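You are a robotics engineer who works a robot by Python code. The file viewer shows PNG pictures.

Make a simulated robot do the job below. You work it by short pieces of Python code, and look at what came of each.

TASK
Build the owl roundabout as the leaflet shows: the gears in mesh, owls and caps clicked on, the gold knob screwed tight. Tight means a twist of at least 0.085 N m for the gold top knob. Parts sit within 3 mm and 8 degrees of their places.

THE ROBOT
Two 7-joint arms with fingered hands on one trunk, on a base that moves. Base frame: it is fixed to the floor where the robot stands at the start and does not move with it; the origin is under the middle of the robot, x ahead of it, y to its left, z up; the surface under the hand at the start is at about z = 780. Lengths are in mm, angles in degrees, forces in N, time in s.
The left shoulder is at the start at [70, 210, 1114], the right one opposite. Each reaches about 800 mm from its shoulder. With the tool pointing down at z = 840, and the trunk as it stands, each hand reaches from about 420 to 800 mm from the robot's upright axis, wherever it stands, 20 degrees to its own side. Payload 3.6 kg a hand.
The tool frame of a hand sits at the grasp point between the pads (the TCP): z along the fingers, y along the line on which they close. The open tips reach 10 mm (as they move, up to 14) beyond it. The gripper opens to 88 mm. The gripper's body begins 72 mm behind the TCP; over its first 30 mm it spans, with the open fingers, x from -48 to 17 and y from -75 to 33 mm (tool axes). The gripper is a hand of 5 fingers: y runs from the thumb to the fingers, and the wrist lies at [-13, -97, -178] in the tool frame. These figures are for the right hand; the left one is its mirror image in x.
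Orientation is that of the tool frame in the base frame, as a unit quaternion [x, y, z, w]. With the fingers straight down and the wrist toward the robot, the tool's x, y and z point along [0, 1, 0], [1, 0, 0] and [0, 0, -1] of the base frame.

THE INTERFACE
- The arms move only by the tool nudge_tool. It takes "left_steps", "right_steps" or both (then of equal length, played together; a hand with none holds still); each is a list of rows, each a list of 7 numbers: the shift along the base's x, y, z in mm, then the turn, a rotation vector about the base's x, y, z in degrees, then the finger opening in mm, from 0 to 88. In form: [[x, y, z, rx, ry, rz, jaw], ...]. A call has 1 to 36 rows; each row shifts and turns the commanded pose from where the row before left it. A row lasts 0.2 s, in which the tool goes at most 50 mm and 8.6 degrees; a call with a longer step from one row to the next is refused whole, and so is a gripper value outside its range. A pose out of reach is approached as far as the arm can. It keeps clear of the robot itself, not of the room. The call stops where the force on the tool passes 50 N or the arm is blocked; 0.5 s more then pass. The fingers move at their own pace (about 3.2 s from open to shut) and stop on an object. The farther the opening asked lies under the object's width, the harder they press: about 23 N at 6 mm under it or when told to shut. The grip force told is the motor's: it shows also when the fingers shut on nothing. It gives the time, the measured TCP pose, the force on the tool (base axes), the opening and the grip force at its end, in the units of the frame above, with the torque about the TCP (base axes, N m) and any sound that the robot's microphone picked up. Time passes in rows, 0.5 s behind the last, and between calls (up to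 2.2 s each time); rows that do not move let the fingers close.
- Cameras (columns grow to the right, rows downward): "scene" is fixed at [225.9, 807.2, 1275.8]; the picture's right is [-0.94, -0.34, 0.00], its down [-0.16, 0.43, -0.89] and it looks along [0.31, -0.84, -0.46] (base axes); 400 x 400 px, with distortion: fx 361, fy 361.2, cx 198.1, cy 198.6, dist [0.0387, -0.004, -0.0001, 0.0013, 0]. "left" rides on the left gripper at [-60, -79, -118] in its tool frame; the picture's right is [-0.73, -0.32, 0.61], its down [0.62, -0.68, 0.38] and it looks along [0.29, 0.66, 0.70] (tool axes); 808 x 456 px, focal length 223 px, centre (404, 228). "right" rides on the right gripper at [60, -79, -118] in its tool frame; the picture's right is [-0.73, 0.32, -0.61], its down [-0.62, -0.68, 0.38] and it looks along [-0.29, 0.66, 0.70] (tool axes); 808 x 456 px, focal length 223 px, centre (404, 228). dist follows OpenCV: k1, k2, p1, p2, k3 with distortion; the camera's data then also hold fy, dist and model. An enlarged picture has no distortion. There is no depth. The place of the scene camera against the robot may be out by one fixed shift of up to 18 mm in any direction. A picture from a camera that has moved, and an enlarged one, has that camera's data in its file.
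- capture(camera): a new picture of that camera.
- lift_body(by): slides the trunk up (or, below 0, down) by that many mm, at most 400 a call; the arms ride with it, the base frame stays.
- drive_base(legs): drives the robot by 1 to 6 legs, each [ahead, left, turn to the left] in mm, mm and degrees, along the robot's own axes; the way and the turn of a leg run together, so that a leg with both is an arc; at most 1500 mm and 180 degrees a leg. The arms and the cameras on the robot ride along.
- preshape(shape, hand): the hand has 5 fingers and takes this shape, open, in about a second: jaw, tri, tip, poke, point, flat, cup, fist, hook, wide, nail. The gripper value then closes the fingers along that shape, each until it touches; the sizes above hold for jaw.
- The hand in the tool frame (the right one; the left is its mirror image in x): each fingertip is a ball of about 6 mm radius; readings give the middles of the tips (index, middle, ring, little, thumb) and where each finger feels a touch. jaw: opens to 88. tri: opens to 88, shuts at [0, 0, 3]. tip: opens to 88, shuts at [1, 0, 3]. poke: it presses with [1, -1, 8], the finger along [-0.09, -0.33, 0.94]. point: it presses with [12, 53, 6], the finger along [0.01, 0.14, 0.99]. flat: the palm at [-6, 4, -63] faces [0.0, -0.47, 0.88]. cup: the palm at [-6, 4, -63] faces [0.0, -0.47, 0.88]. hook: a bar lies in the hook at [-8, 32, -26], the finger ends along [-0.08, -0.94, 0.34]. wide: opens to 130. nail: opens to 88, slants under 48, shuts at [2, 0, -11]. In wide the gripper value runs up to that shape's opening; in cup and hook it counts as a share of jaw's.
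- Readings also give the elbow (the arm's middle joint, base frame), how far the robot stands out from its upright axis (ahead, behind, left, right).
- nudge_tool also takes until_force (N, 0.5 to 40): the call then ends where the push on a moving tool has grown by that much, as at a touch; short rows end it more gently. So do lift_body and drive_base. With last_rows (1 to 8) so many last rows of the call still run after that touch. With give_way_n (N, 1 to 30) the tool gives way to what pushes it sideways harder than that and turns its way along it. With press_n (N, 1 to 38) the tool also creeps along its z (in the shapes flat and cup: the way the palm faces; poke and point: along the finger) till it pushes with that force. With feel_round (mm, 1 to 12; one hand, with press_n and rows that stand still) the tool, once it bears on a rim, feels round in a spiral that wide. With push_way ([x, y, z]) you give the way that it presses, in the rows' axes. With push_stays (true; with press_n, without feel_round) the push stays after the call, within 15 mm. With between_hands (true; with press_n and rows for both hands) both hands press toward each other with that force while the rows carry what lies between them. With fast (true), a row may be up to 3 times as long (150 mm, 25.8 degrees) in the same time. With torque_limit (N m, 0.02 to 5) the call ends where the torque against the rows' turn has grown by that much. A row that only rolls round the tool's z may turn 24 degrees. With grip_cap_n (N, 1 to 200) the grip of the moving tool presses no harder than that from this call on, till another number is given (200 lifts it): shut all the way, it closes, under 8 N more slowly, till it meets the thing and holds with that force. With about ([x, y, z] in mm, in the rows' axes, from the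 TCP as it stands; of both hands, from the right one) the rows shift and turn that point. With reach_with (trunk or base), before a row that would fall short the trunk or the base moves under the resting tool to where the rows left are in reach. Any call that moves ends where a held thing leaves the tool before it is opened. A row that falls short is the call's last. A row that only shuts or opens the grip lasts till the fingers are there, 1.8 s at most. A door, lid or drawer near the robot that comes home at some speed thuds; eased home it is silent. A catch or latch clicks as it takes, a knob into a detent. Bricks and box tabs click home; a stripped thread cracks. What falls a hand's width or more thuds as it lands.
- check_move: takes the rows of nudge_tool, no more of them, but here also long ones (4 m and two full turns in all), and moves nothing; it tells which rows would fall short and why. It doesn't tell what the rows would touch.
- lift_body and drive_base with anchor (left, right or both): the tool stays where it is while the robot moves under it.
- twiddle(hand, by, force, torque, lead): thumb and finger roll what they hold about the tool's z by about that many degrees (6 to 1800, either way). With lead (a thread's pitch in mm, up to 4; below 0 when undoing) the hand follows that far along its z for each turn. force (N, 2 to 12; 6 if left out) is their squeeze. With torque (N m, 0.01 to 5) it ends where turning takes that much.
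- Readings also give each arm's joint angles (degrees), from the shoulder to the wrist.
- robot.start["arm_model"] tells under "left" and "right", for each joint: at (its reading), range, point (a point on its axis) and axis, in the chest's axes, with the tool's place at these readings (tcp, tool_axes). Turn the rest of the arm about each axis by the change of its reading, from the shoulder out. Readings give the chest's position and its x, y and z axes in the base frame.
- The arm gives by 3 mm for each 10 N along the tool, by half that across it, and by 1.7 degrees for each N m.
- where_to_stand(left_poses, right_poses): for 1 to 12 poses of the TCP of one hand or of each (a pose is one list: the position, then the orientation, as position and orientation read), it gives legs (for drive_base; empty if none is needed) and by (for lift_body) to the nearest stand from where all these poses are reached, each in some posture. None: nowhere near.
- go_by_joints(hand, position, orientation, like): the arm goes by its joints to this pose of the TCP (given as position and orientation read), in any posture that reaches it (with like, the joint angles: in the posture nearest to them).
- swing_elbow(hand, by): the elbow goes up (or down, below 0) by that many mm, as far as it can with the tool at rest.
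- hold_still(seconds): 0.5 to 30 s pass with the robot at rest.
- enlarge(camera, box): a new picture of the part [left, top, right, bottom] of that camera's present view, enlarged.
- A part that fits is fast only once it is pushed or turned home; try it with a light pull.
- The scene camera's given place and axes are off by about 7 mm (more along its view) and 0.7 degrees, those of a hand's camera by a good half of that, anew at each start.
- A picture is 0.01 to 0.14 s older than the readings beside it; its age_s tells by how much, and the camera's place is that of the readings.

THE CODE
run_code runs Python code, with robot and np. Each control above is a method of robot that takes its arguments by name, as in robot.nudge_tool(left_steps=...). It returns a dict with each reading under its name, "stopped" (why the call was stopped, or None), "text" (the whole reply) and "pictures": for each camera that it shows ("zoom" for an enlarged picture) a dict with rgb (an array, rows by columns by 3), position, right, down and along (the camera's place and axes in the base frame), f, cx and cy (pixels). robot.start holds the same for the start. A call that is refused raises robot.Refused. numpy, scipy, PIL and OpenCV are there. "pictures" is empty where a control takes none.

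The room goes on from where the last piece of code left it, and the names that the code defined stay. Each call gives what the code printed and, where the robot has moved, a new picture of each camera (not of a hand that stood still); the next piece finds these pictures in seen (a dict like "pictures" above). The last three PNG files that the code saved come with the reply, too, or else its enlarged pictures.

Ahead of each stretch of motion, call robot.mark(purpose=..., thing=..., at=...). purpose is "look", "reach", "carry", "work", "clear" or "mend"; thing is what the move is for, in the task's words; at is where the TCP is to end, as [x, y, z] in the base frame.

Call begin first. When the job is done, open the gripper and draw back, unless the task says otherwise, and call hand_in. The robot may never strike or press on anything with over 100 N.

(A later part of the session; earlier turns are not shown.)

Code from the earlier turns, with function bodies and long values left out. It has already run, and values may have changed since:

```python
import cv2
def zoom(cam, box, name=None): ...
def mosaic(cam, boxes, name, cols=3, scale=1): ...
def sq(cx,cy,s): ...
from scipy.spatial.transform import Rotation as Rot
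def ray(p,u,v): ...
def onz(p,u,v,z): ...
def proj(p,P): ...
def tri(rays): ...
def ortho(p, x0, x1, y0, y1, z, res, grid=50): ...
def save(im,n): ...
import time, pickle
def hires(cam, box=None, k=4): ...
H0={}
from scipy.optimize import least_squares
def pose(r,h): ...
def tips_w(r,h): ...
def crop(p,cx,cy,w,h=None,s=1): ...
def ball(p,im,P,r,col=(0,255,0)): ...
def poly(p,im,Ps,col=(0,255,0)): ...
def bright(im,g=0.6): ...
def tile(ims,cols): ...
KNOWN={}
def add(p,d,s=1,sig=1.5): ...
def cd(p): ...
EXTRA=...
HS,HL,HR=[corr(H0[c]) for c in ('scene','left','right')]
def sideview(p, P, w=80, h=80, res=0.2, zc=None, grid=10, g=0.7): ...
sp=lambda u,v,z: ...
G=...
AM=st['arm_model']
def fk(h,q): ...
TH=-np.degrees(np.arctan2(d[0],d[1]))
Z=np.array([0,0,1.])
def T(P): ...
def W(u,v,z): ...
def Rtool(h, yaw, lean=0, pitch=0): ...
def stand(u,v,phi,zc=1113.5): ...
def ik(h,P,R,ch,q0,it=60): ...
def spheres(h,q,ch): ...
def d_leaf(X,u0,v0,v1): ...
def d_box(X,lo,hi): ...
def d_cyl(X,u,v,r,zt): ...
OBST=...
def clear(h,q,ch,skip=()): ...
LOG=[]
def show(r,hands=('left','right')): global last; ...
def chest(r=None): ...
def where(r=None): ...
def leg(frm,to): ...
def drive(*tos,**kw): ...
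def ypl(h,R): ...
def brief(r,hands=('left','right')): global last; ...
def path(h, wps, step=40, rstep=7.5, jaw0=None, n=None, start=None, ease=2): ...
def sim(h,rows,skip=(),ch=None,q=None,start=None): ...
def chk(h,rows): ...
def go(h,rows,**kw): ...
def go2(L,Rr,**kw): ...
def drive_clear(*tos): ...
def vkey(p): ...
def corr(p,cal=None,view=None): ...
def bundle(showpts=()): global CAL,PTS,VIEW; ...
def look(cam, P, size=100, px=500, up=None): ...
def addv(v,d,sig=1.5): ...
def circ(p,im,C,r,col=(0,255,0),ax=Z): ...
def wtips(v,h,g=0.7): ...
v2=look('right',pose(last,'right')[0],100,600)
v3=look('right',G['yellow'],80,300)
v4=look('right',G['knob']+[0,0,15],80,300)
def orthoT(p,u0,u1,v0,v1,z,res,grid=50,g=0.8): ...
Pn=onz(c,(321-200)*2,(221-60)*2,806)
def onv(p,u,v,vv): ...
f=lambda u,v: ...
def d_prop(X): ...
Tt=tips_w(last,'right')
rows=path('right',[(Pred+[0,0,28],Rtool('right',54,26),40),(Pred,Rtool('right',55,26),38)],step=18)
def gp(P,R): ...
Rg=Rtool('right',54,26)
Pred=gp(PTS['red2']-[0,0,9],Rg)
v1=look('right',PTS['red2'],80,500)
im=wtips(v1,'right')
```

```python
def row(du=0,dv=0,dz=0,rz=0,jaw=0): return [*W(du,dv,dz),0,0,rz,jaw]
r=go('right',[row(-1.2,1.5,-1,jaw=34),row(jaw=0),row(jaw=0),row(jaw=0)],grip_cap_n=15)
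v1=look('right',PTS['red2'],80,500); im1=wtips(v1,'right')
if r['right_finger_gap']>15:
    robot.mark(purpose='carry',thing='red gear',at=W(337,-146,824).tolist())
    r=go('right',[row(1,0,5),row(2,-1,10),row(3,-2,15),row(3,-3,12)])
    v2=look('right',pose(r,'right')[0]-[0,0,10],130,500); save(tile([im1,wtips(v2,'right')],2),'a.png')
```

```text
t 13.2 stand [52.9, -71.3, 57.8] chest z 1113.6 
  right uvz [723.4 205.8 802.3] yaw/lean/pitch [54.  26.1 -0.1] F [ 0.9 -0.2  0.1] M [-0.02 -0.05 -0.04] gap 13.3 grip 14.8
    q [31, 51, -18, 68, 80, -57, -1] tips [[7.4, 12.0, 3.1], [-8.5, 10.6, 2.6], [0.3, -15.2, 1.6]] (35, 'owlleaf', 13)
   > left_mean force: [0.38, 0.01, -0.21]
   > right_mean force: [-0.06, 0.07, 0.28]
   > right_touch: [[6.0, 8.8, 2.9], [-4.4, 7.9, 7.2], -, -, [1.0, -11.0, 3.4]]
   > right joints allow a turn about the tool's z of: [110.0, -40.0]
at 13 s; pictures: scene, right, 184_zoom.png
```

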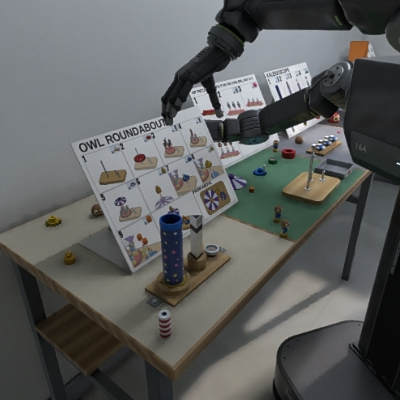

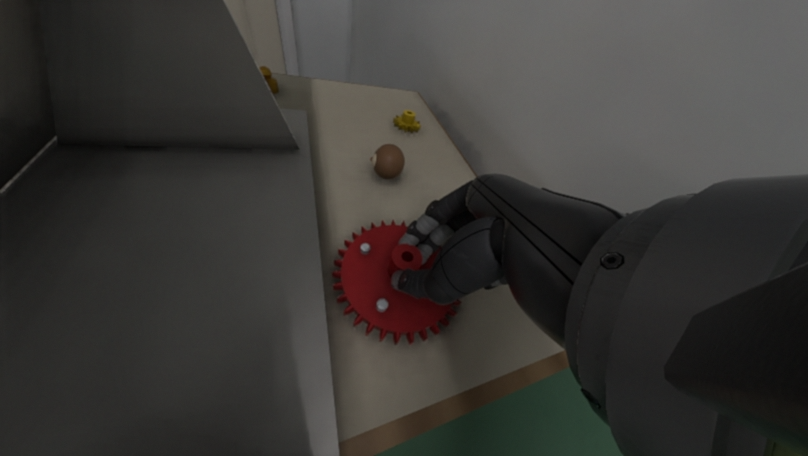

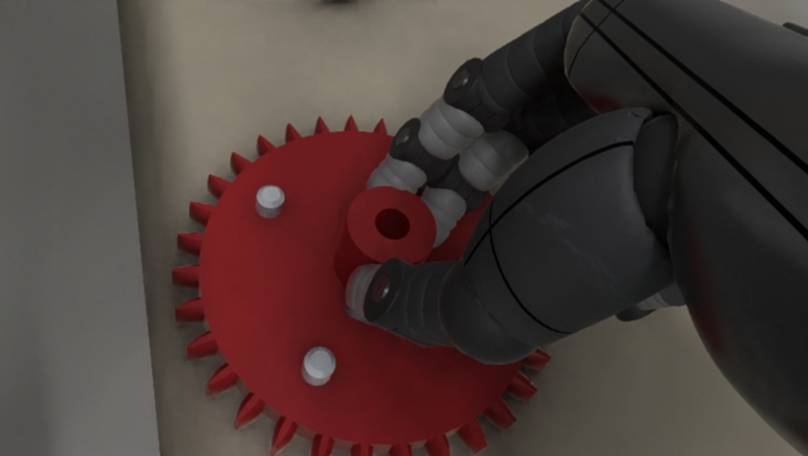

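```python
QN={'right':[10,45,-10,85,70,-55,0],'left':[10,45,10,85,-70,-55,0]}
def margin(h,q):
    lo,hi=np.array(AM[h]['range']).T; return np.minimum(q-lo,hi-q).min()
def best_ik(h,P,R,ch,q0=None):
    best=None
    for d in (0,-25,25,50):
        q=np.array(QN[h] if q0 is None else q0,float); q[1]+=d
        q,e=ik(h,P,R,ch,q,40)
        if e<1 and (best is None or margin(h,q)>margin(h,best)): best=q
    return best
# mirror check
for q in ([10,45,10,85,-70,-55,0],[10,45,-10,85,70,-55,0],[10,45,10,85,-70,55,0]): print(fk('left',q)[0],fk('left',q)[2][3],fk('left',q)[1][:,2])
print(fk('right',QN['right'])[0],fk('right',QN['right'])[2][3],fk('right',QN['right'])[1][:,2])
```

```text
[454.02 689.75 -82.72] [ 133.69  432.33 -205.54] [-0.29  0.89  0.36]
[ 510.52  336.83 -396.15] [ 134.94  425.17 -212.56] [-0.07 -0.41 -0.91]
[ 586.2   405.82 -192.27] [ 133.69  432.33 -205.54] [ 0.99 -0.1   0.11]
[ 510.4  -334.35 -394.91] [ 134.88 -422.04 -211.  ] [-0.07  0.41 -0.91]
at 13 s; pictures: none, as the robot has not moved
```

```python
QN['left']=QN['right']
poses=[('right',(337,-146,950),50,26),('right',(337,-146,822),50,26),('left',(282,115,818),-48,10),('left',(329,59,818),-14,10),('left',(358,-122,880),-25,10),('left',(313,-125,880),30,10),
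('right',(361,-167,880),40,10),('right',(316,-170,880),-30,10),('right',(596,-427,818),-28,10),('right',(566,-67,803),20,0),('left',(337,-146,985),-20,0)]
for zc in (1113,1200):
  for s in ((-100,-150,0),(-160,-150,0),(-220,-150,0),(-160,-220,12),(-110,-260,20),(-110,-100,0),(-110,-170,20)):
    ch=stand(*s,zc); o=[]
    for h,P,yaw,lean in poses:
        q=best_ik(h,W(*P),Rtool(h,yaw,lean),ch); o.append(-99 if q is None else round(margin(h,q)))
    print(zc,s,o)
```

```text
1113 (-100, -150, 0) [5, 9, 22, 15, 4, 1, 4, 1, 13, 15, 3]
1113 (-160, -150, 0) [2, 8, 23, 14, 5, 1, 7, 1, 20, -99, 3]
1113 (-220, -150, 0) [2, 10, 10, 12, 10, 2, 10, 2, -99, -99, 2]
1113 (-160, -220, 12) [4, 11, 4, 11, 8, 2, 5, 0, 14, -99, 2]
1113 (-110, -260, 20) [4, 14, 0, 11, 9, 2, 3, 0, 2, 20, 2]
1113 (-110, -100, 0) [4, 8, 20, 10, 7, 0, 3, 1, 18, 23, 3]
1113 (-110, -170, 20) [5, 23, 3, 7, 10, 2, 3, 1, 9, 12, 4]
1200 (-100, -150, 0) [6, 18, 32, 25, 7, 1, 9, 1, 26, -99, 3]
1200 (-160, -150, 0) [8, 16, 31, 27, 9, 1, 11, 2, -99, -99, 5]
1200 (-220, -150, 0) [10, 16, 20, 23, 15, 2, 16, 3, -99, -99, 8]
1200 (-160, -220, 12) [8, 21, 13, 23, 12, 2, 10, 1, 28, -99, 8]
1200 (-110, -260, 20) [9, 26, 8, 22, 12, 2, 7, 0, 14, 17, 7]
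1200 (-110, -100, 0) [5, 18, 30, 23, 8, 1, 11, 1, 32, 12, 4]
1200 (-110, -170, 20) [17, 34, 13, 19, 16, 3, 17, -99, 21, 24, 8]
at 13 s; pictures: none, as the robot has not moved
```

```python
def best_ik(h,P,R,ch,q0=None):
    q,e=ik(h,P,R,ch,QN[h] if q0 is None else q0,50)
    if e>1: return None
    best=q
    for sg in (1,-1):
        qq=q.copy(); prev=None
        for k in range(9):
            p,Rm,pts,axs=fk(h,qq); J=np.vstack([np.cross(axs,p-pts).T,200*axs.T]); n=np.linalg.svd(J)[2][-1]
            n=n*np.sign(n@prev) if prev is not None else n*sg
            prev=n; qq,e=ik(h,P,R,ch,qq+12*n,8)
            if e>1 or margin(h,qq)<margin(h,best)-4: break
            if margin(h,qq)>margin(h,best): best=qq
    return best
t=time.time()
for zc in (1113,1220):
  for s in ((-130,-150,0),(-110,-170,20),(-90,-230,25),(-70,-150,15)):
    ch=stand(*s,zc); o=[]
    for h,P,yaw,lean in poses:
        q=best_ik(h,W(*P),Rtool(h,yaw,lean),ch); o.append(-99 if q is None else round(margin(h,q)))
    print(zc,s,o)
ch=stand(-110,-170,20,1200)
for h,P,yaw,lean in poses: print(h,P,yaw,best_ik(h,W(*P),Rtool(h,yaw,lean),ch))
print(time.time()-t)
```

```text
1113 (-130, -150, 0) [40, 46, 28, 21, 29, 14, 35, 14, 37, -99, 25]
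1113 (-110, -170, 20) [18, 25, 40, 34, 37, 14, 14, 2, 28, 34, 28]
1113 (-90, -230, 25) [14, 20, 36, 38, 39, 20, 11, -99, 20, 33, 32]
1113 (-70, -150, 15) [12, 19, 27, 20, 29, 14, 9, 0, 27, 33, 26]
1220 (-130, -150, 0) [44, 50, 40, 33, 37, -99, 42, -99, 10, -99, 24]
1220 (-110, -170, 20) [23, 38, 46, 45, 37, -99, 23, -99, 40, 42, 28]
1220 (-90, -230, 25) [19, 34, 40, 49, 40, 0, 20, -99, 31, 40, 32]
1220 (-70, -150, 15) [17, 33, 39, 32, 35, -99, 18, 0, 38, 40, 26]
right (337, -146, 950) 50 [ 75.63  67.05 -92.83 122.6   80.55 -35.56  33.46]
right (337, -146, 822) 50 [ 61.01  59.39 -97.58 109.09  70.54 -21.26  29.95]
left (282, 115, 818) -48 [  69.84   48.23 -100.47   93.15  106.48  -36.63  -36.36]
left (329, 59, 818) -14 [  68.82   40.53 -101.36  100.9    47.38  -34.57   48.93]
left (358, -122, 880) -25 [  82.15   13.33 -107.87   96.15   53.31  -39.88   59.77]
left (313, -125, 880) 30 None
right (361, -167, 880) 40 [ 69.61  63.26 -96.94 123.48  40.84 -43.88  61.74]
right (316, -170, 880) -30 None
right (596, -427, 818) -28 [ 63.48  62.01 -91.07  72.82  43.51 -43.02  89.53]
right (566, -67, 803) 20 [  74.5    19.84 -107.68   56.35   53.12  -38.62   63.2 ]
left (337, -146, 985) -20 [ 107.81    4.2  -113.55  107.33   60.83  -49.91   79.83]
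1.5971381664276123
at 13 s; pictures: none, as the robot has not moved
```

```python
robot.mark(purpose='carry',thing='red gear',at=W(337,-146,824).tolist())
Pgrip=pose(last,'right')
rows=path('right',[(W(724,204,842),Rg,0),(W(722,120,895),Rg,0)],step=22)
sim('right',rows)
r=go('right',rows)
v2=look('right',pose(r,'right')[0]-[0,0,10],130,600); im=wtips(v2,'right')
def carried(P,frm,to): return to[0]+(to[1]*frm[1].inv()).apply(np.array(P)-frm[0])
now=pose(r,'right')
for n,rr in (('red2',4.5),('pg1',3),('pg2',3),('pg3',3)): circ(v2,im,carried(PTS[n],Pgrip,now),rr)
save(im,'a.png')
```

```text
sim 9 rows; min clear (28, 'owlleaf', 14) row 3 max err 0 q end [15.0, 69.0, -4.0, 83.0, 93.0, -61.0, 4.0]
t 15.5 stand [52.9, -71.3, 57.9] chest z 1114.7 
  right uvz [719.9 118.2 895.7] yaw/lean/pitch [53.9 26.2  0. ] F [ 0.2  0.4 -0.2] M [-0.01  0.03  0.  ] gap 13.3 grip 15.1
    q [13, 71, -3, 85, 94, -60, 4] tips [[7.4, 12.0, 3.1], [-8.5, 10.6, 2.6], [0.3, -15.2, 1.6]] (26, 'owlleaf', 23)
   > right_touch: [[6.3, 8.6, 3.2], [-4.7, 7.8, 7.1], -, -, [0.3, -10.8, 3.0]]
   > right joints allow a turn about the tool's z of: [50.0, -40.0]
at 15 s; pictures: scene, right, a.png
```

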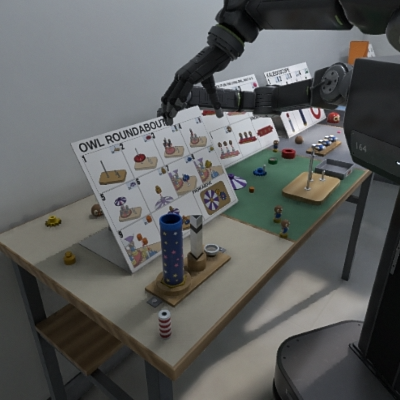

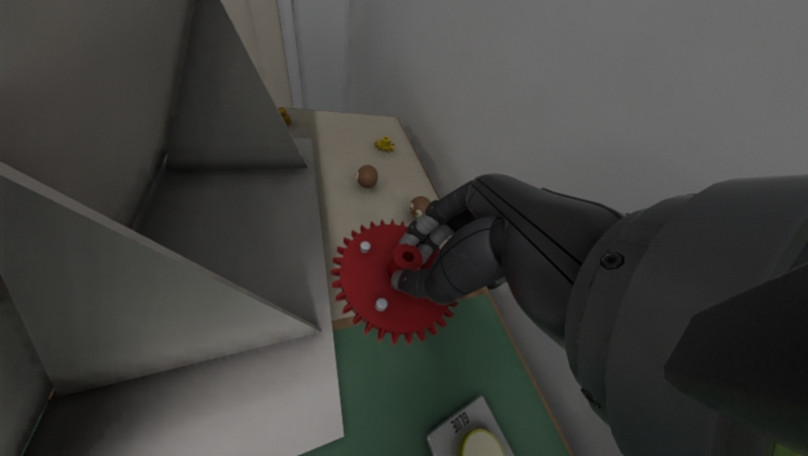

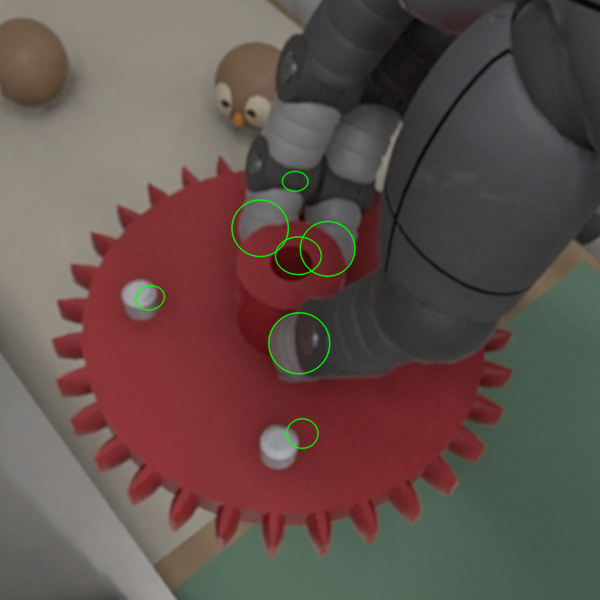

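```python
def arc(f,t,n=15):
    l=leg(f,t); out=[]; x=np.array(f,float)
    for k in range(n):
        a=np.radians(x[2]+l[2]/n/2); x=x+[(l[0]*np.cos(a)-l[1]*np.sin(a))/n,(l[0]*np.sin(a)+l[1]*np.cos(a))/n,l[2]/n]; out.append(x)
    return out
def drive_clear(*tos,held={}):
    f=np.array(where()); zc=last['chest position'][2]; m=1e9
    for t in tos:
        t=np.array(t,float)
        for h in ('left','right'):
            best=None
            for s in arc(f,t):
                ch=stand(*s,zc); q=last[h+'_joint angles']; cs=[clear(h,q,ch)]
                p,Rm,_,_=fk(h,q); X=T(ch[0]+ch[1].apply(p+np.array(last[h+'_fingertips'])@Rm.T)); tc=T(ch[0]+ch[1].apply(p))
                cs.append(min((round(float(fn(X).min()-8)),k,'tips') for k,fn in OBST.items()))
                if h in held:
                    a=np.linspace(0,6.28,24); X=tc+np.stack([held[h][0]*np.cos(a),held[h][0]*np.sin(a),-held[h][1]+0*a],1)
                    cs.append(min((round(float(fn(X).min())),k,'held') for k,fn in OBST.items()))
                c=min(cs,key=lambda c:c[0]); best=c if best is None or c[0]<best[0] else best
            print('drive clear',h,best,'tcp ends',tc.round(0)); m=min(m,best[0])
        f=t
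    return m
legs=[(15,-90,49),(-100,-110,42),(-160,-160,22)]
m=drive_clear(*legs,held={'right':(53,18)})
if m>=22: drive(*legs)
```

```text
drive clear left (166, 'tube', 'tips') tcp ends [ 399.  260. 1118.]
drive clear right (18, 'owlleaf', 23) tcp ends [698.  -8. 900.]
drive clear left (179, 'prism', 'tips') tcp ends [ 324.  191. 1118.]
drive clear right (31, 'dip', 19) tcp ends [ 588. -112.  900.]
drive clear left (205, 'prism', 'tips') tcp ends [ 341.  -23. 1118.]
drive clear right (53, 'dip', 'held') tcp ends [ 486. -397.  900.]
at 15 s; pictures: none, as the robot has not moved
```

```python
legs=[(28,-92,51),(-105,-105,43),(-160,-160,22)]
m=drive_clear(*legs,held={'right':(53,18)})
if m>=22: drive(*legs)
```

```text
drive clear left (166, 'tube', 'tips') tcp ends [ 400.  271. 1118.]
drive clear right (20, 'owlleaf', 23) tcp ends [708.  14. 900.]
drive clear left (177, 'prism', 'tips') tcp ends [ 314.  203. 1118.]
drive clear right (30, 'dip', 19) tcp ends [583. -94. 900.]
drive clear left (200, 'prism', 'tips') tcp ends [ 341.  -23. 1118.]
drive clear right (59, 'dip', 'held') tcp ends [ 486. -397.  900.]
at 15 s; pictures: none, as the robot has not moved
```

```python
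legs=[(38,-92,50),(-105,-105,43),(-160,-160,22)]
m=drive_clear(*legs,held={'right':(53,18)})
if m>=20: drive(*legs)
```

```text
drive clear left (166, 'tube', 'tips') tcp ends [ 416.  265. 1118.]
drive clear right (15, 'dip', 19) tcp ends [720.   2. 900.]
drive clear left (177, 'owlleaf', 'tips') tcp ends [ 314.  203. 1118.]
drive clear right (18, 'dip', 19) tcp ends [583. -94. 900.]
drive clear left (200, 'prism', 'tips') tcp ends [ 341.  -23. 1118.]
drive clear right (59, 'dip', 'held') tcp ends [ 486. -397.  900.]
at 15 s; pictures: none, as the robot has not moved
```

```python
from scipy.optimize import minimize
ch0=chest(); w0=np.array(where())
Sx=spheres('right',last['right_joint angles'],ch0); tc=T(pose(last,'right')[0]); a=np.linspace(0,6.28,24)
Sx=np.vstack([Sx,np.stack([tc[0]+53*np.cos(a),tc[1]+53*np.sin(a),tc[2]-18+0*a,0*a],1)])
def ride(S,s):
    an=np.radians(s[2]-w0[2]); M=np.array([[np.cos(an),-np.sin(an)],[np.sin(an),np.cos(an)]]); X=S[:,:3].copy(); X[:,:2]=(X[:,:2]-w0[:2])@M.T+s[:2]; return X
def prof(x):
    pts=arc(w0,x[:3],10)+arc(x[:3],x[3:6],14)+arc(x[3:6],(-160,-160,22),10)
    return np.array([min((fn(ride(Sx,s))-Sx[:,3]).min() for fn in OBST.values()) for s in pts])
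x0=np.array([28,-92,51,-105,-105,43.])
o=minimize(lambda x:np.log(np.exp(-prof(x)/3).sum())*3+2e-4*((x-x0)**2).sum(),x0,method='Nelder-Mead',options=dict(maxfev=700,initial_simplex=np.vstack([x0,x0+np.diag([15,15,2,15,15,2])])))
print(o.x,prof(o.x).round(0))
```

```text
[  79.72  -83.89   56.99 -117.34 -104.45   41.7 ] [29. 31. 34. 37. 40. 43. 44. 41. 38. 35. 36. 36. 35. 39. 41. 43. 48. 50. 47. 44. 43. 45. 52. 61. 62. 67. 72. 78. 85. 93. 98. 98. 98. 98.]
at 15 s; pictures: none, as the robot has not moved
```

```python
x=np.array([68,-84,55.5,-117,-104,41.7]); print(prof(x).round(0))
if prof(x).min()<27: x=o.x
r=drive(tuple(x[:3]),tuple(x[3:]),(-160,-160,22))
```

```text
[28. 30. 32. 34. 36. 38. 39. 40. 37. 34. 34. 33. 36. 39. 40. 44. 48. 48. 44. 42. 43. 46. 52. 61. 62. 66. 72. 78. 85. 92. 98. 98. 98. 98.]
legs [[-2.3, -19.6, -2.4], [-137.7, 125.8, -13.8], [-66.4, -25.0, -19.7]]
t 19.3 stand [-157.4, -160.6, 23.0] chest z 1113.1 
  left uvz [ 348.   -18.5 1114.1] yaw/lean/pitch [23.  -0.1  0.2] F [-0.6 -0.4 -0.4] M [-0.03  0.02  0.  ] gap 87.7 grip 0.0
    q [124, 8, -99, 88, 88, -81, 80] tips [[-5.2, 48.7, 1.5], [8.6, 49.4, 3.1], [0.2, -50.8, 1.1]] (253, 'shaft', 24)
  right uvz [ 498.7 -389.   894.8] yaw/lean/pitch [18.9 25.7 -0.1] F [ 0.2 -0.2 -0.3] M [0.02 0.03 0.01] gap 13.3 grip 14.6
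    q [13, 71, -4, 85, 93, -60, 4] tips [[7.4, 12.0, 3.1], [-8.5, 10.6, 2.6], [0.3, -15.2, 1.6]] (134, 'table', 22)
   > right_touch: [[5.8, 10.1, 3.4], [-4.4, 8.1, 7.2], -, -, [1.5, -11.3, 2.8]]
at 19 s; pictures: scene, right, left
```

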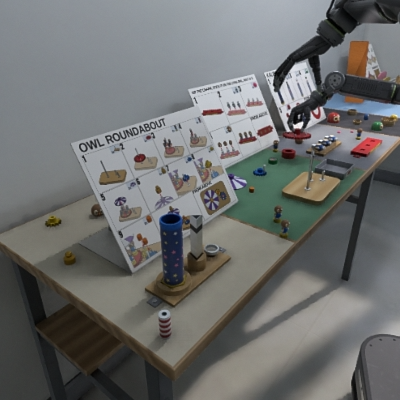

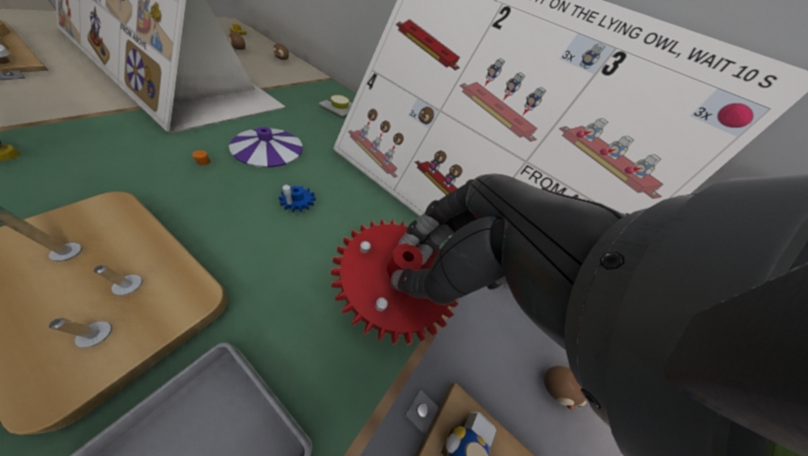

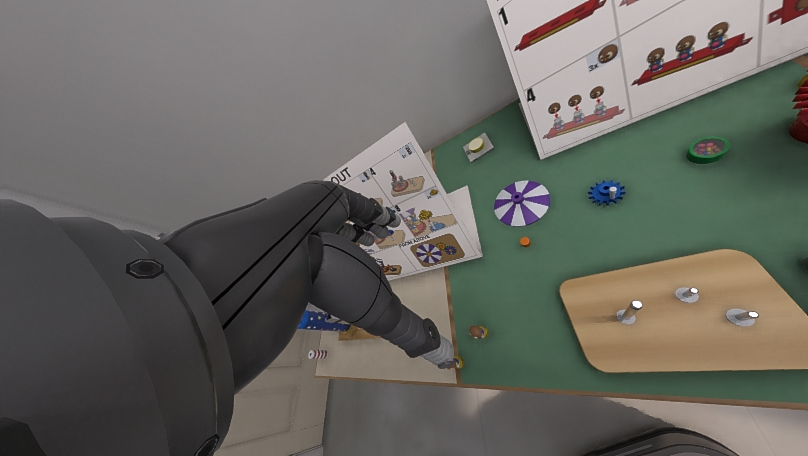

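```python
VW=[]
def sheet(items,size=30,px=180,cols=8,name='a.png',g=0.75):
    global VW; VW=[]; ims=[]
    for cam,n in items:
        P=PTS[n] if n in PTS else G[n]
        v=look(cam,P,size,px); v['name']=n; VW.append(v); im=bright(v['rgb'],g); c=px//2
        for a,b in (((c,0),(c,12)),((c,px-12),(c,px)),((0,c),(12,c)),((px-12,c),(px,c))): cv2.line(im,a,b,(255,255,0),1)
        cv2.circle(im,(c,c),1,(0,255,0),-1)
        cv2.putText(im,f'{len(ims)} {cam[0]} {n}',(2,px-4),0,0.4,(255,255,0),1); ims.append(im)
    save(tile(ims,cols),name); sheet.px=px; sheet.cols=cols
def picks(lst,sig=1.2):
    for x,y in lst:
        k=int(y//sheet.px)*sheet.cols+int(x//sheet.px); addv(VW[k],{VW[k]['name']:(x%sheet.px,y%sheet.px)},sig)
HR=corr(H0['right']); G['piny_w']=onz(HR,337*2,568*2,799.8); G['piny_t']=G['piny_w']+[0,0,30]
G['sleeve_t']=np.array([*G['sleeve'][:2],832]); 
for k in 'ABCD': G['head'+k]=np.array([*G['owl'+k][:2],818])
sheet([('left',n) for n in ('shaft_t','shaft_w','pinb_t','pinb_w','piny_t','piny_w','canopy','cap1','blue','greenring','sleeve_t','headA')]+[('right',n) for n in ('shaft_w','pinb_t','pinb_w','piny_t','piny_w','canopy','cap1','blue')]+[('scene',n) for n in ('shaft_t','shaft_w','pinb_t','pinb_w','piny_t','sleeve_t','headA','headB','canopy','cap1','blue','yellow')])
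```

```text
at 19 s; pictures: a.png
```

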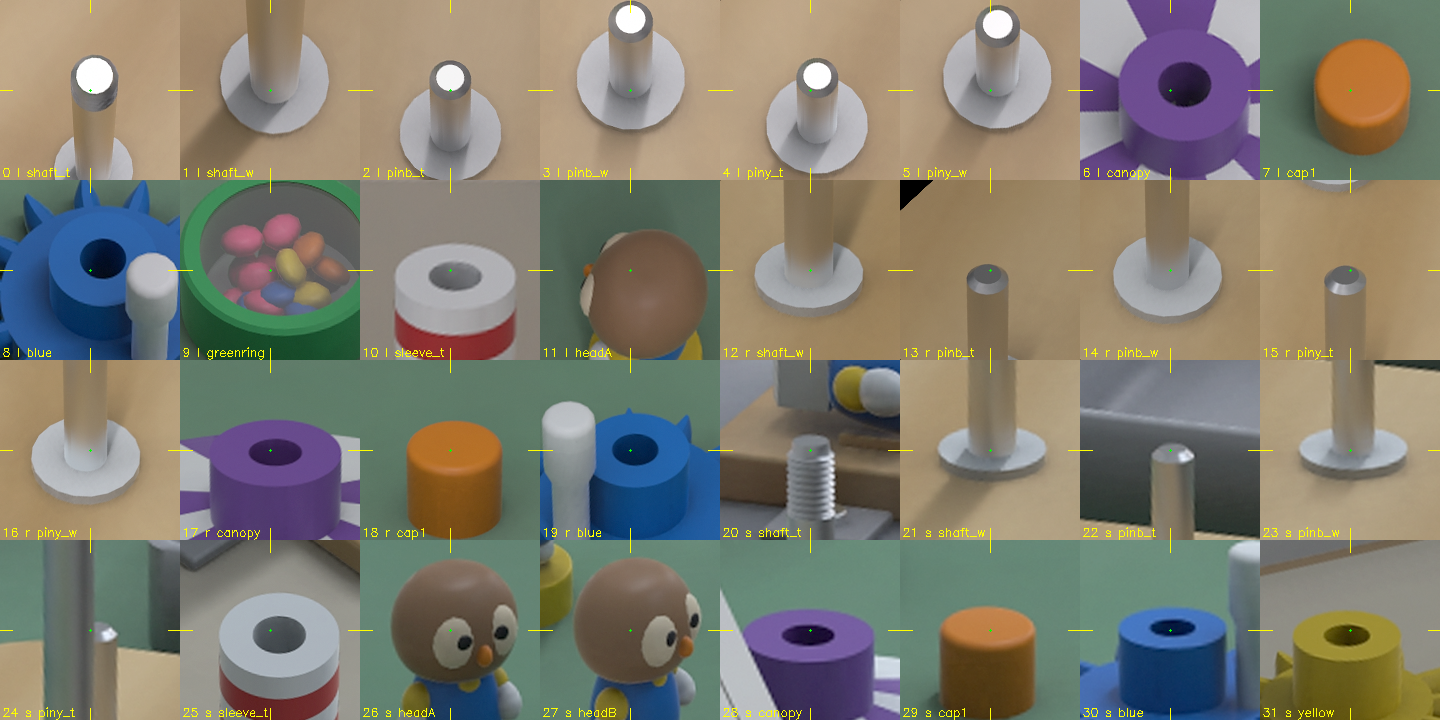

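```python
picks([(94.5,75),(274.5,79),(450,77),(631,77),(817,75),(997,76),(1184.5,84),(1362.5,84),(103,258),(455,276),(648,293),
(808.5,272),(987,274),(1167.5,274),(1345,275),(86,455),(275,452),(454,451),(635.5,450),
(809.5,441),(991.5,450),(1172.5,449),(1353,450),(104,629),(279,634),(454,622),(637,621),(808,635),(988,626),(1172.5,628),(1347,635)],1.5)
EXTRA.append(lambda P:np.r_[(P['piny_t'][:2]-P['piny_w'][:2])/0.2,(P['piny_w'][2]-P['pinb_w'][2])/0.1,(P['piny_t'][2]-P['pinb_t'][2])/0.1,(P['headA'][2]-P['headB'][2])/0.1])
_tri=tri
def tri(rays):
    if len(rays)==1: o,d=rays[0]; return o+d*(810-o[2])/d[2],[0]
    return _tri(rays)
bundle(['shaft_t','shaft_w','pinb_t','pinb_w','piny_t','piny_w','canopy','cap1','blue','yellow','sleeve_t','headA','headB','red2'])
print('centres',np.linalg.norm(PTS['shaft_w']-PTS['piny_w']),np.linalg.norm(PTS['pinb_w']-PTS['piny_w']))
now=pose(last,'right'); Ph=carried(PTS['red2'],Pgrip,now)
def draw_red(v,im,P,ax=Z):
    for dz,rr in ((0,4.4),(0,11),(-22,11),(-22,45),(-30,45)): circ(v,im,P+dz*ax,rr,ax=ax)
vs=[look(c,Ph-[0,0,15],130,650) for c in ('right','scene')]; ims=[]
for v in vs: im=wtips(v,'right'); draw_red(v,im,Ph); ims.append(im)
save(tile(ims,2),'a.png')
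```

```text
scene [ 0.99 -7.28 -4.62 -0.27 -1.04 -0.09]
left [-0.47 -3.58  2.19 -0.35  0.05 -0.02]
right [-5.04  4.64 -8.82 -0.47 -0.45 -0.15]
view rms [0.24 0.3  0.17 0.04 0.06 0.01]
rms 0.53 [('dBR', 'scene', [0.1, 2.2]), ('screw', 'scene', [-2.6, -0.0]), ('g1', 'right', [-2.1, -0.5])]
{'shaft_t': [337.8, -147.2, 920.0], 'shaft_w': [337.6, -146.9, 799.2], 'pinb_t': [329.0, -239.0, 829.3], 'pinb_w': [329.1, -239.0, 799.2], 'piny_t': [357.1, -210.9, 829.3], 'piny_w': [357.2, -210.8, 799.2], 'canopy': [566.7, -67.9, 809.7], 'cap1': [478.8, -56.4, 792.1], 'blue': [531.6, -194.8, 798.9], 'yellow': [795.4, 436.3, 799.0], 'sleeve_t': [297.1, 523.7, 830.9], 'headA': [330.4, 55.9, 817.1], 'headB': [282.2, 111.0, 817.1], 'red2': [723.0, 205.9, 809.5]}
centres 66.7877732344393 39.83155838252179
at 19 s; pictures: a.png
```

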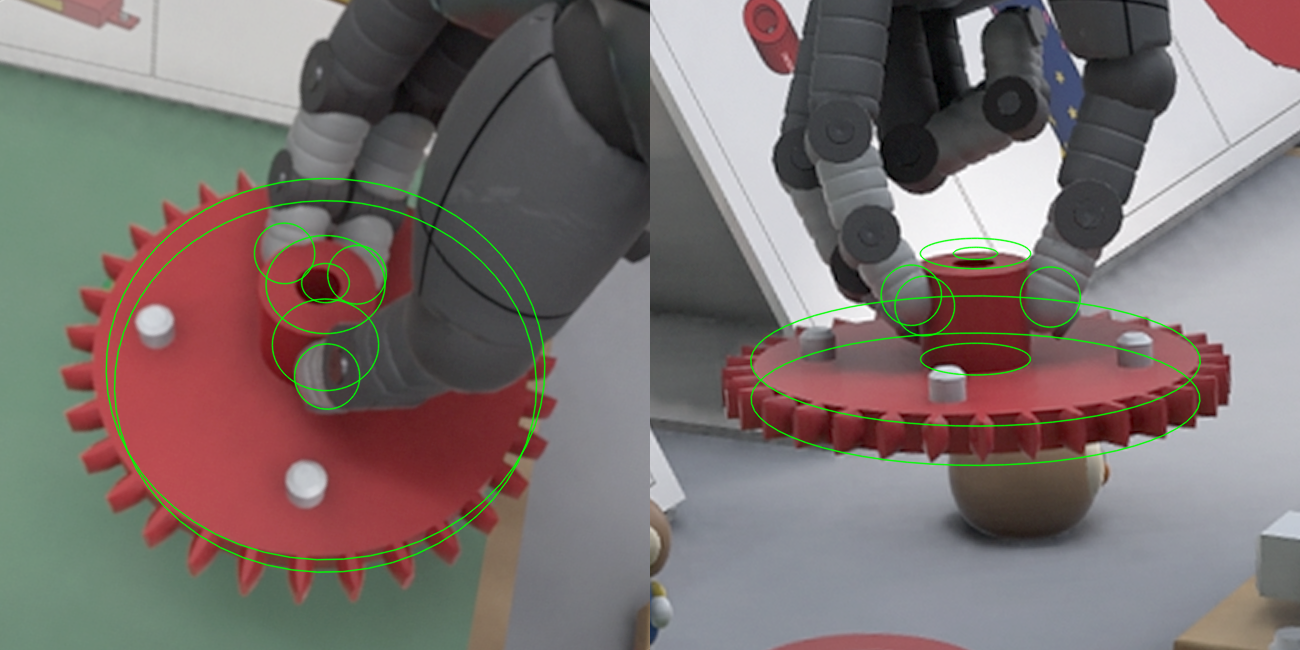

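```python
def fit_rigid(obs,P0,R0_,free_shift=()):
    # obs: (view, model point, uv, sigma)
    views=[v for v in free_shift]
    def res(x):
        R=Rot.from_rotvec(x[3:6])*R0_; r=[]
        for v,m,uv,s in obs:
            sh=0
            for k,w in enumerate(views):
                if w is v: sh=x[6+2*k:8+2*k]
            r.append((proj(v,x[:3]+R.apply(m))+sh-uv)/s)
        r.append(x[6:]/4); return np.concatenate(r)
    s=least_squares(res,np.r_[P0,0,0,0,np.zeros(2*len(views))]); print('fit rms',np.sqrt(np.mean(s.fun**2)).round(2),s.x[6:])
    return s.x[:3],Rot.from_rotvec(s.x[3:6])*R0_
pegm=lambda k:np.array([31.4*np.cos(k*np.pi/2),31.4*np.sin(k*np.pi/2),-14.6])
Rz=lambda a:Rot.from_euler('z',a+TH,degrees=True)
O3=np.zeros(3)
Pf,Rf=fit_rigid([(vs[0],O3,(318,284),1.5),(vs[0],pegm(1),(154,321),1),(vs[0],pegm(2),(306,478),1),(vs[1],O3,(325,262),1.5),(vs[1],pegm(0),(167,332),1.5),(vs[1],pegm(1),(297,371),1),(vs[1],pegm(2),(484,337),1)],Ph,Rz(17),[vs[1]])
def inhand(h,P,R):
    p,Rt=pose(last,h); return Rt.inv().apply(P-p),Rt.inv()*R
gh=inhand('right',Pf,Rf); print('hole in tool',gh[0],'axis in tool',gh[1].apply(Z).round(3).tolist(),'axis uvz deg',np.degrees(T(Rf.apply(Z))),'peg yaw',Rf.as_euler('ZYX',degrees=True)[0]-TH)
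# the same from the picture just after lifting
pl=pose(LOG[-2],'right')
for uv,m in (((292,263),O3),((139,293),pegm(1)),((278,441),pegm(2))): print(uv,proj(v2,pl[0]+pl[1].apply(gh[0]+gh[1].apply(m))))
```

```text
fit rms 1.35 [-4.03  5.96]
hole in tool [ 4.89 -0.91 -5.31] axis in tool [0.381, 0.028, -0.924] axis uvz deg [ 2.49 -2.63 57.18] peg yaw 13.977651136843757
(292, 263) [289.92 259.48]
(139, 293) [138.28 290.23]
(278, 441) [278.57 437.02]
at 19 s; pictures: none, as the robot has not moved
```

```python
def tool_for(g,P,R):
    Rt=R*g[1].inv(); return np.array(P)-Rt.apply(g[0]),Rt
Pm=(PTS['shaft_t']+PTS['shaft_w'])/2; Pm[2]=0
Pt,Rt=tool_for(gh,Pm+[0,0,962],Rz(49)); print(T(Pt),ypl('right',Rt))
rows=path('right',[(W(420,-260,972),Rtool('right',38,24),0),(Pt+[0,0,18],Rt,0),(Pt,Rt,0)],step=25)
sim('right',rows); c=chk('right',rows)
if 'every row' in c['text']:
    r=go('right',rows)
    Ph=pose(r,'right')[0]+pose(r,'right')[1].apply(gh[0]); ax=(pose(r,'right')[1]*gh[1]).apply(Z)
    vs=[look(c,Ph-[0,0,20],130,520) for c in ('right','scene','left')]; ims=[]
    for v in vs:
        im=bright(v['rgb'],.75); circ(v,im,Pm+[0,0,Ph[2]],4.4); circ(v,im,Pm+[0,0,Ph[2]-22],45);circ(v,im,PTS['shaft_t'],3); ims.append(im)
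    save(tile(ims,3),'a.png')
```

```text
[ 340.35 -147.62  955.25] [54.03 22.43 -1.62]
sim 17 rows; min clear (64, 'shaft', 22) row 16 max err 0 q end [38.0, 55.0, -24.0, 118.0, 83.0, -75.0, 20.0]
check: every row is in reach
right fingertips at the last pose, as now bent (base frame): [[283.0, -233.0, 956.0], [291.0, -245.0, 950.0], [298.0, -282.0, 998.0], [303.0, -291.0, 998.0], [266.0, -254.0, 953.0]]
t 23.2 stand [-157.4, -160.6, 23.0] chest z 1114.3 
  right uvz [ 340.  -148.3  955.8] yaw/lean/pitch [54.2 22.7 -1.4] F [-0.5  0.  -0.6] M [-0.01  0.01 -0.03] gap 12.4 grip 14.4
    q [45, 62, -35, 118, 88, -68, 21] tips [[7.4, 12.0, 3.1], [-6.9, 9.8, 2.8], [0.3, -15.5, 3.4]] (64, 'shaft', 22)
   > right_touch: [[6.0, 9.3, 2.6], [-3.8, 7.9, 6.9], -, -, [1.1, -11.2, 2.7]]
   > right joints allow a turn about the tool's z of: [130.0, -70.0]
at 23 s; pictures: scene, right, a.png
```

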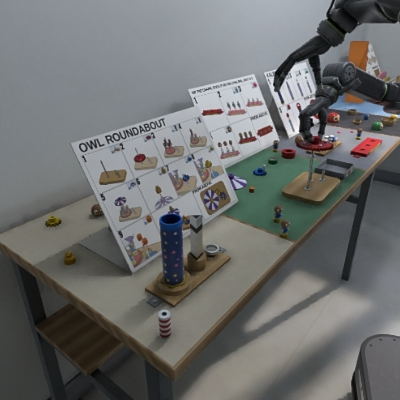

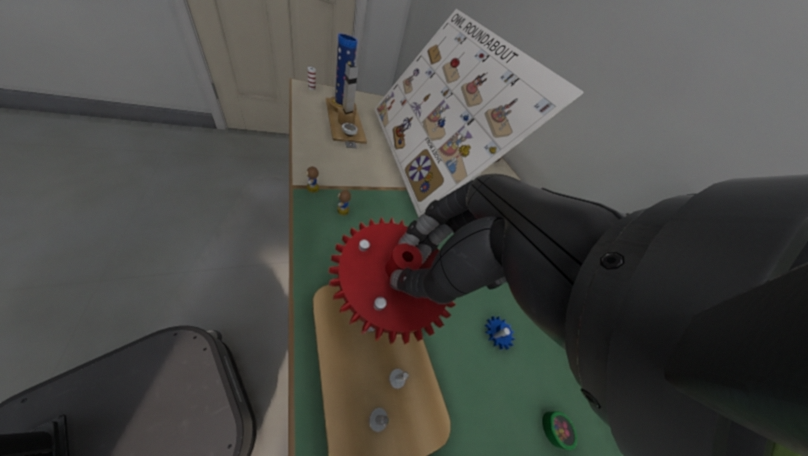

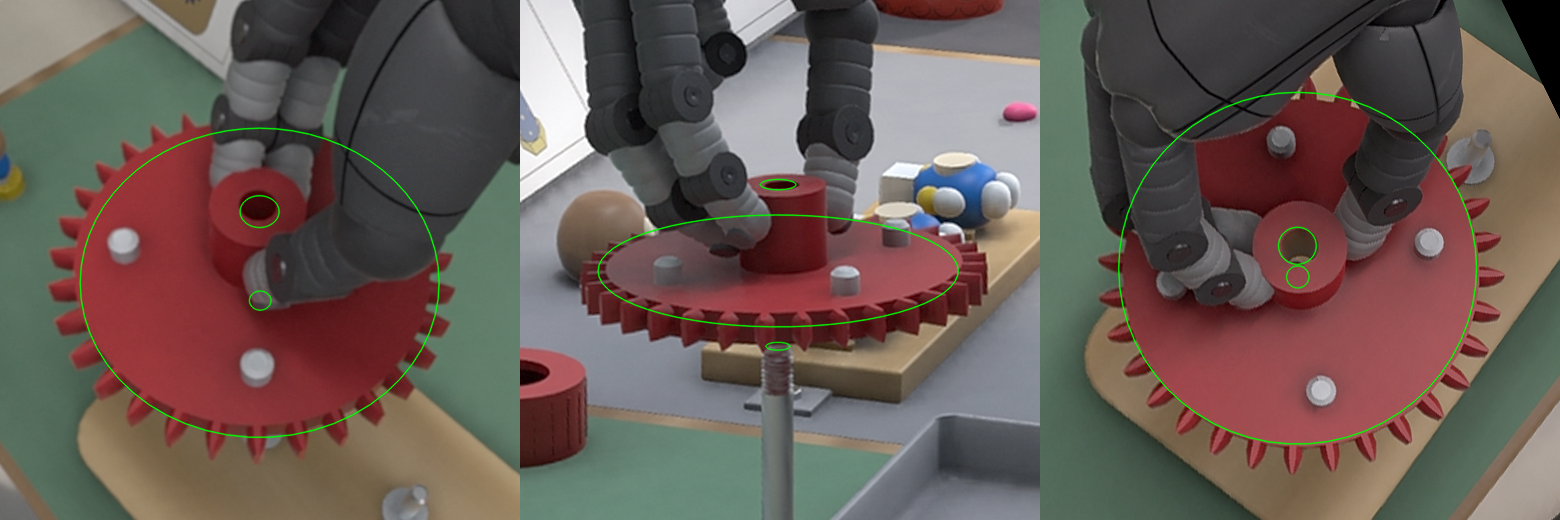

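```python
Pf,Rf=fit_rigid([(vs[0],O3,(258,207),1.5),(vs[0],pegm(1),(123,239),1),(vs[0],pegm(2),(257,363),1),
(vs[1],O3,(263,184),1.5),(vs[1],pegm(0),(147,262),1),(vs[1],pegm(1),(325,271),1),(vs[1],pegm(2),(376,222),1),
(vs[2],O3,(259,246),1.5),(vs[2],pegm(1),(281,390),1),(vs[2],pegm(2),(390,242),1),(vs[2],pegm(3),(241,140),1)],Ph,Rz(49),vs[:1])
gh=inhand('right',Pf,Rf); print(T(Pf),'bottom',T(Pf+Rf.apply([0,0,-30])),'mast',T(Pm),'hole in tool',gh[0],'axis in tool',gh[1].apply(Z).round(3).tolist(),'axis uvz deg',np.degrees(T(Rf.apply(Z))),'peg yaw',Rf.as_euler('ZYX',degrees=True)[0]-TH)
Pt,Rt=tool_for(gh,Pm+[0,0,953],Rz(49)); print(T(Pt),ypl('right',Rt))
chk('right',path('right',[(Pt,Rt,0),(Pt-[0,0,125],Rt,0)],step=20))
save(orthoT(corr(H0['right']),250,430,-300,-60,797.5,0.4,20),'a.png')
```

```text
fit rms 1.45 [ 0.83 -6.99]
[ 336.73 -147.14  962.49] bottom [ 335.38 -146.6   932.53] mast [ 337.69 -147.05    0.  ] hole in tool [ 5.64 -0.77 -4.92] axis in tool [0.342, 0.037, -0.939] axis uvz deg [ 2.58 -1.02 57.23] peg yaw 48.37509864247902
[ 341.23 -148.3   946.48] [54.96 20.02 -2.11]
check: every row is in reach
right fingertips at the last pose, as now bent (base frame): [[284.0, -233.0, 821.0], [291.0, -245.0, 817.0], [298.0, -281.0, 866.0], [303.0, -290.0, 866.0], [267.0, -255.0, 818.0]]
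at 23 s; pictures: scene, a.png
```

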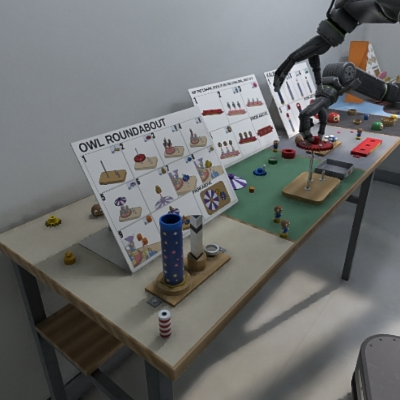

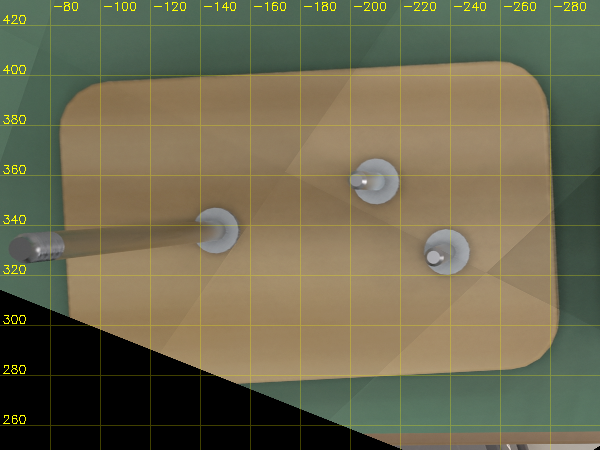

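```python
Pt,Rt=tool_for(gh,Pm+[0,0,955],Rz(48))
rows=path('right',[(Pt,Rt,0)],n=2)+[row(dz=-5)]*9
r=go('right',rows,until_force=4)
Ph=pose(r,'right')[0]+pose(r,'right')[1].apply(gh[0])
def views(P,cams,size=130,px=480,name='a.png',draw=None,g=.75):
    global vs
    vs=[look(c,P,size,px) for c in cams]; ims=[]
    for v in vs:
        im=bright(v['rgb'],g)
        if draw: draw(v,im)
        ims.append(im)
    save(tile(ims,len(ims)),name)
views(Ph,('scene','left'),draw=lambda v,im:circ(v,im,PTS['shaft_t'],3))
```

```text
t 25.8 stand [-157.5, -160.5, 23.0] chest z 1114.3 
  right uvz [ 341.3 -147.6  904.2] yaw/lean/pitch [53.9 20.1 -2.3] F [ 0.6  0.2 -0.4] M [ 0.02  0.03 -0.01] gap 11.9 grip 14.9
    q [38, 63, -38, 119, 81, -60, 19] tips [[7.4, 12.0, 3.1], [-6.9, 9.8, 2.8], [0.1, -14.9, 2.3]] (20, 'shaft', 22)
   > right_touch: [[6.4, 9.3, 2.9], [-3.8, 8.4, 7.2], -, -, [1.0, -11.3, 3.0]]
   > right joints allow a turn about the tool's z of: [150.0, -80.0]
at 26 s; pictures: scene, right, a.png
```

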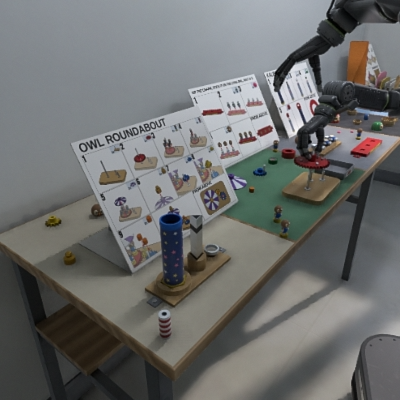

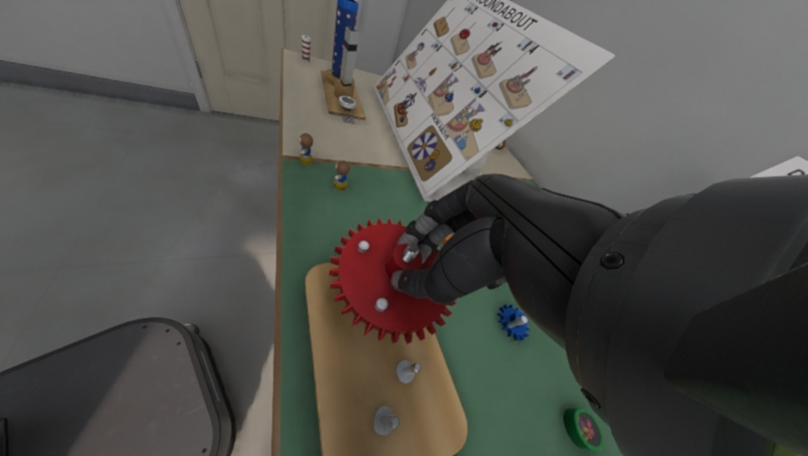

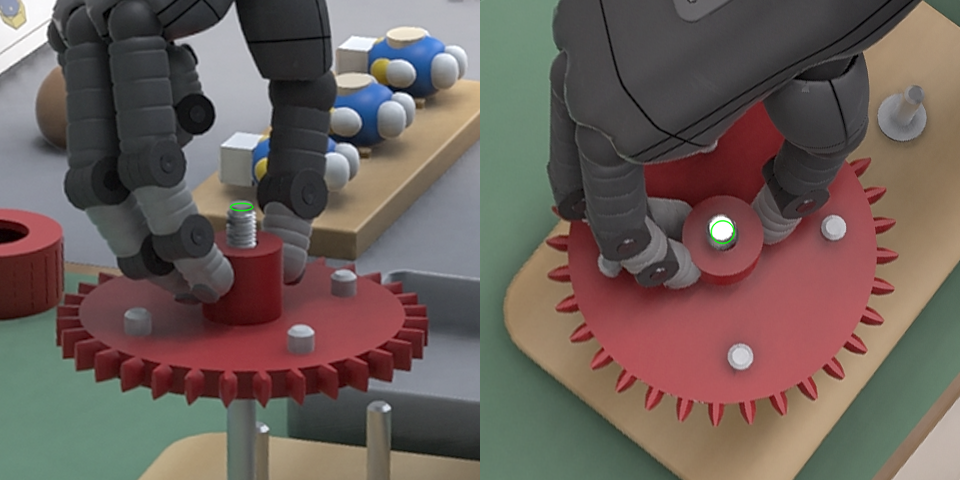

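```python
r=go('right',[row(dz=-5)]*15+[row(dz=-3)]+[row(dz=-1.5)]*5,until_force=3)
Ph=pose(r,'right')[0]+pose(r,'right')[1].apply(gh[0]); print(T(Ph))
views(Ph+[0,0,30],('scene','left'),size=170,draw=lambda v,im:(circ(v,im,PTS['shaft_t'],3),circ(v,im,Pm+[0,0,829.2],11)))
```

```text
t 30.5 stand [-157.5, -160.5, 23.0] chest z 1114.3 STOPPED: stopped in row 21 (right hand): the force on the tool changed by as much as was asked; the commanded pose now lies on the row's line, as far along as the tool got
  right uvz [ 342.3 -147.5  822.3] yaw/lean/pitch [53.9 20.1 -2.3] F [ 0.9 -0.  -0.2] M [-0.04 -0.   -0.01] gap 12.4 grip 14.5
    q [30, 60, -41, 114, 75, -51, 13] tips [[7.4, 12.0, 3.1], [-6.9, 9.8, 2.8], [1.1, -15.8, 3.0]] (3, 'shaft', 22)
   > right_touch: [[6.1, 8.7, 2.4], [-3.7, 8.3, 7.2], -, -, [2.4, -11.1, 3.3]]
   > right joints allow a turn about the tool's z of: [160.0, -90.0]
   > stopped in row 21 (right hand): the force on the tool changed by as much as was asked; the commanded pose now lies on the row's line, as far along as the tool got
[ 338.81 -146.24  828.82]
at 30 s; pictures: scene, right, a.png
```

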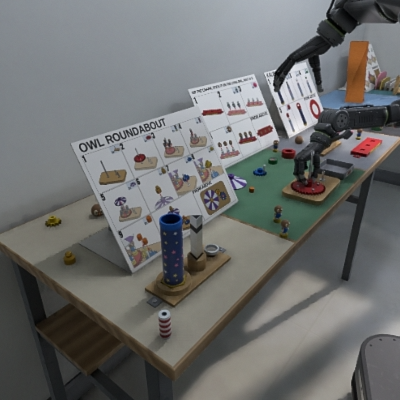

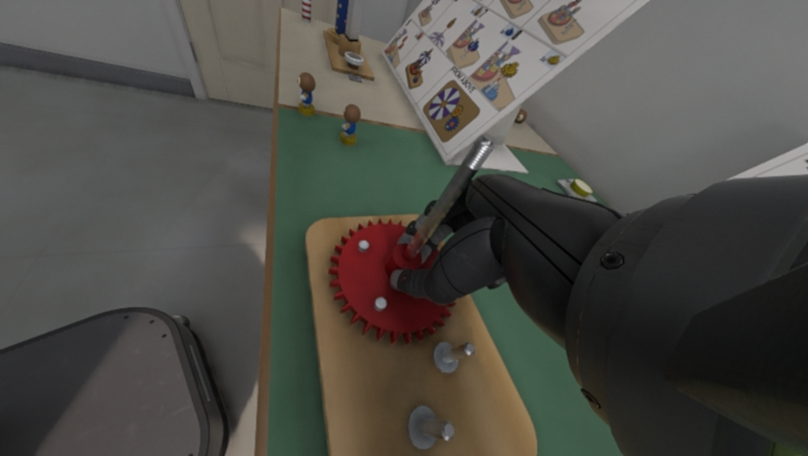

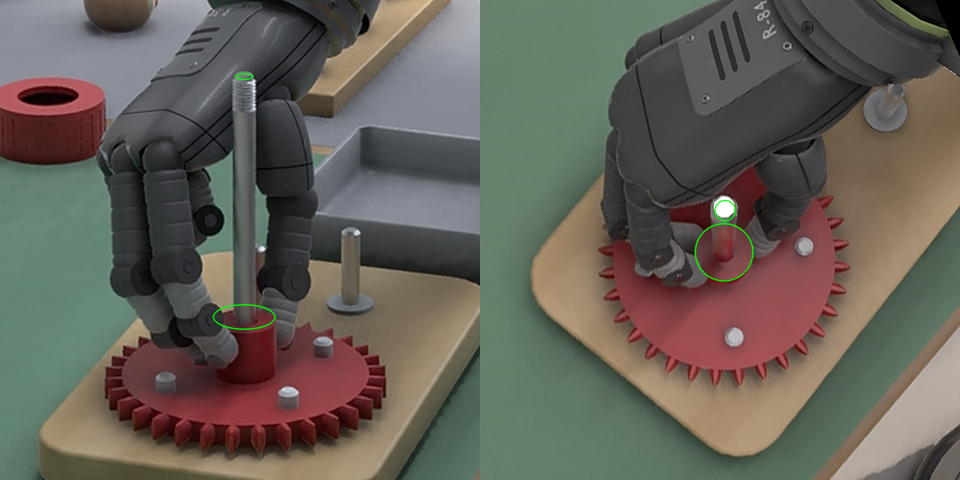

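```python
HS=corr(H0['scene'])
sheet([('scene','headC'),('scene','headD'),('right','headA'),('right','headB'),('right','sleeve_t')],size=40,px=240)
VWs=VW
p0,Rr=pose(last,'right')
robot.mark(purpose='clear',thing='red gear',at=(p0+W(35,-25,50)).tolist())
r=go('right',[row(jaw=33)]+path('right',[(p0+W(4,-3,22),Rr,33),(p0+W(35,-25,50),Rr,36)],step=20,jaw0=33))
PC=onz(HS,*proj(HS,G['headC']),817.1); print(T(PC))
RC=Rtool('right',-22,10)
robot.mark(purpose='reach',thing='owl',at=gp(PC,RC).tolist())
rows=path('right',[(W(480,-290,890),Rtool('right',18,15),38),(gp(PC,RC)+[0,0,45],RC,38)],step=30)
sim('right',rows); c=chk('right',rows)
if 'every row' in c['text']:
    r=go('right',rows)
    views(PC,('right','scene'),size=80,px=400,name='b.png',draw=lambda v,im:ball(v,im,PC,10.5))
```

```text
t 33.2 stand [-157.5, -160.5, 23.0] chest z 1114.3 
  right uvz [ 375.5 -172.   872.4] yaw/lean/pitch [53.9 20.  -2.2] F [-0.6  0.2  0. ] M [0.01 0.01 0.01] gap 34.4 grip 0.0
    q [35, 63, -37, 110, 85, -58, 7] tips [[8.1, 23.4, 3.7], [-7.0, 23.8, 4.3], [0.1, -25.1, 1.0]] (45, 'shaft', 22)
   > right joints allow a turn about the tool's z of: [140.0, -70.0]
[ 597.51 -429.7   817.1 ]
sim 13 rows; min clear (56, 'shaft', 22) row 0 max err 0 q end [45.0, 62.0, -36.0, 72.0, 47.0, -63.0, 52.0]
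check: every row is in reach
right fingertips at the last pose, as now bent (base frame): [[460.0, -604.0, 862.0], [450.0, -615.0, 859.0], [413.0, -613.0, 906.0], [406.0, -620.0, 910.0], [417.0, -579.0, 862.0]]
t 36.3 stand [-157.5, -160.5, 23.0] chest z 1114.3 
  right uvz [ 599.1 -432.2  864.4] yaw/lean/pitch [-21.8   9.7   0.1] F [-0.8  0.1 -0.1] M [-0.03 -0.01 -0.01] gap 36.4 grip 0.0
    q [44, 62, -34, 73, 46, -64, 51] tips [[8.1, 23.4, 3.7], [-7.2, 24.2, 3.1], [0.1, -25.1, 1.0]] (69, 'dip', 22)
   > right joints allow a turn about the tool's z of: [30.0, -70.0]
at 36 s; pictures: scene, right, a.png, b.png
```

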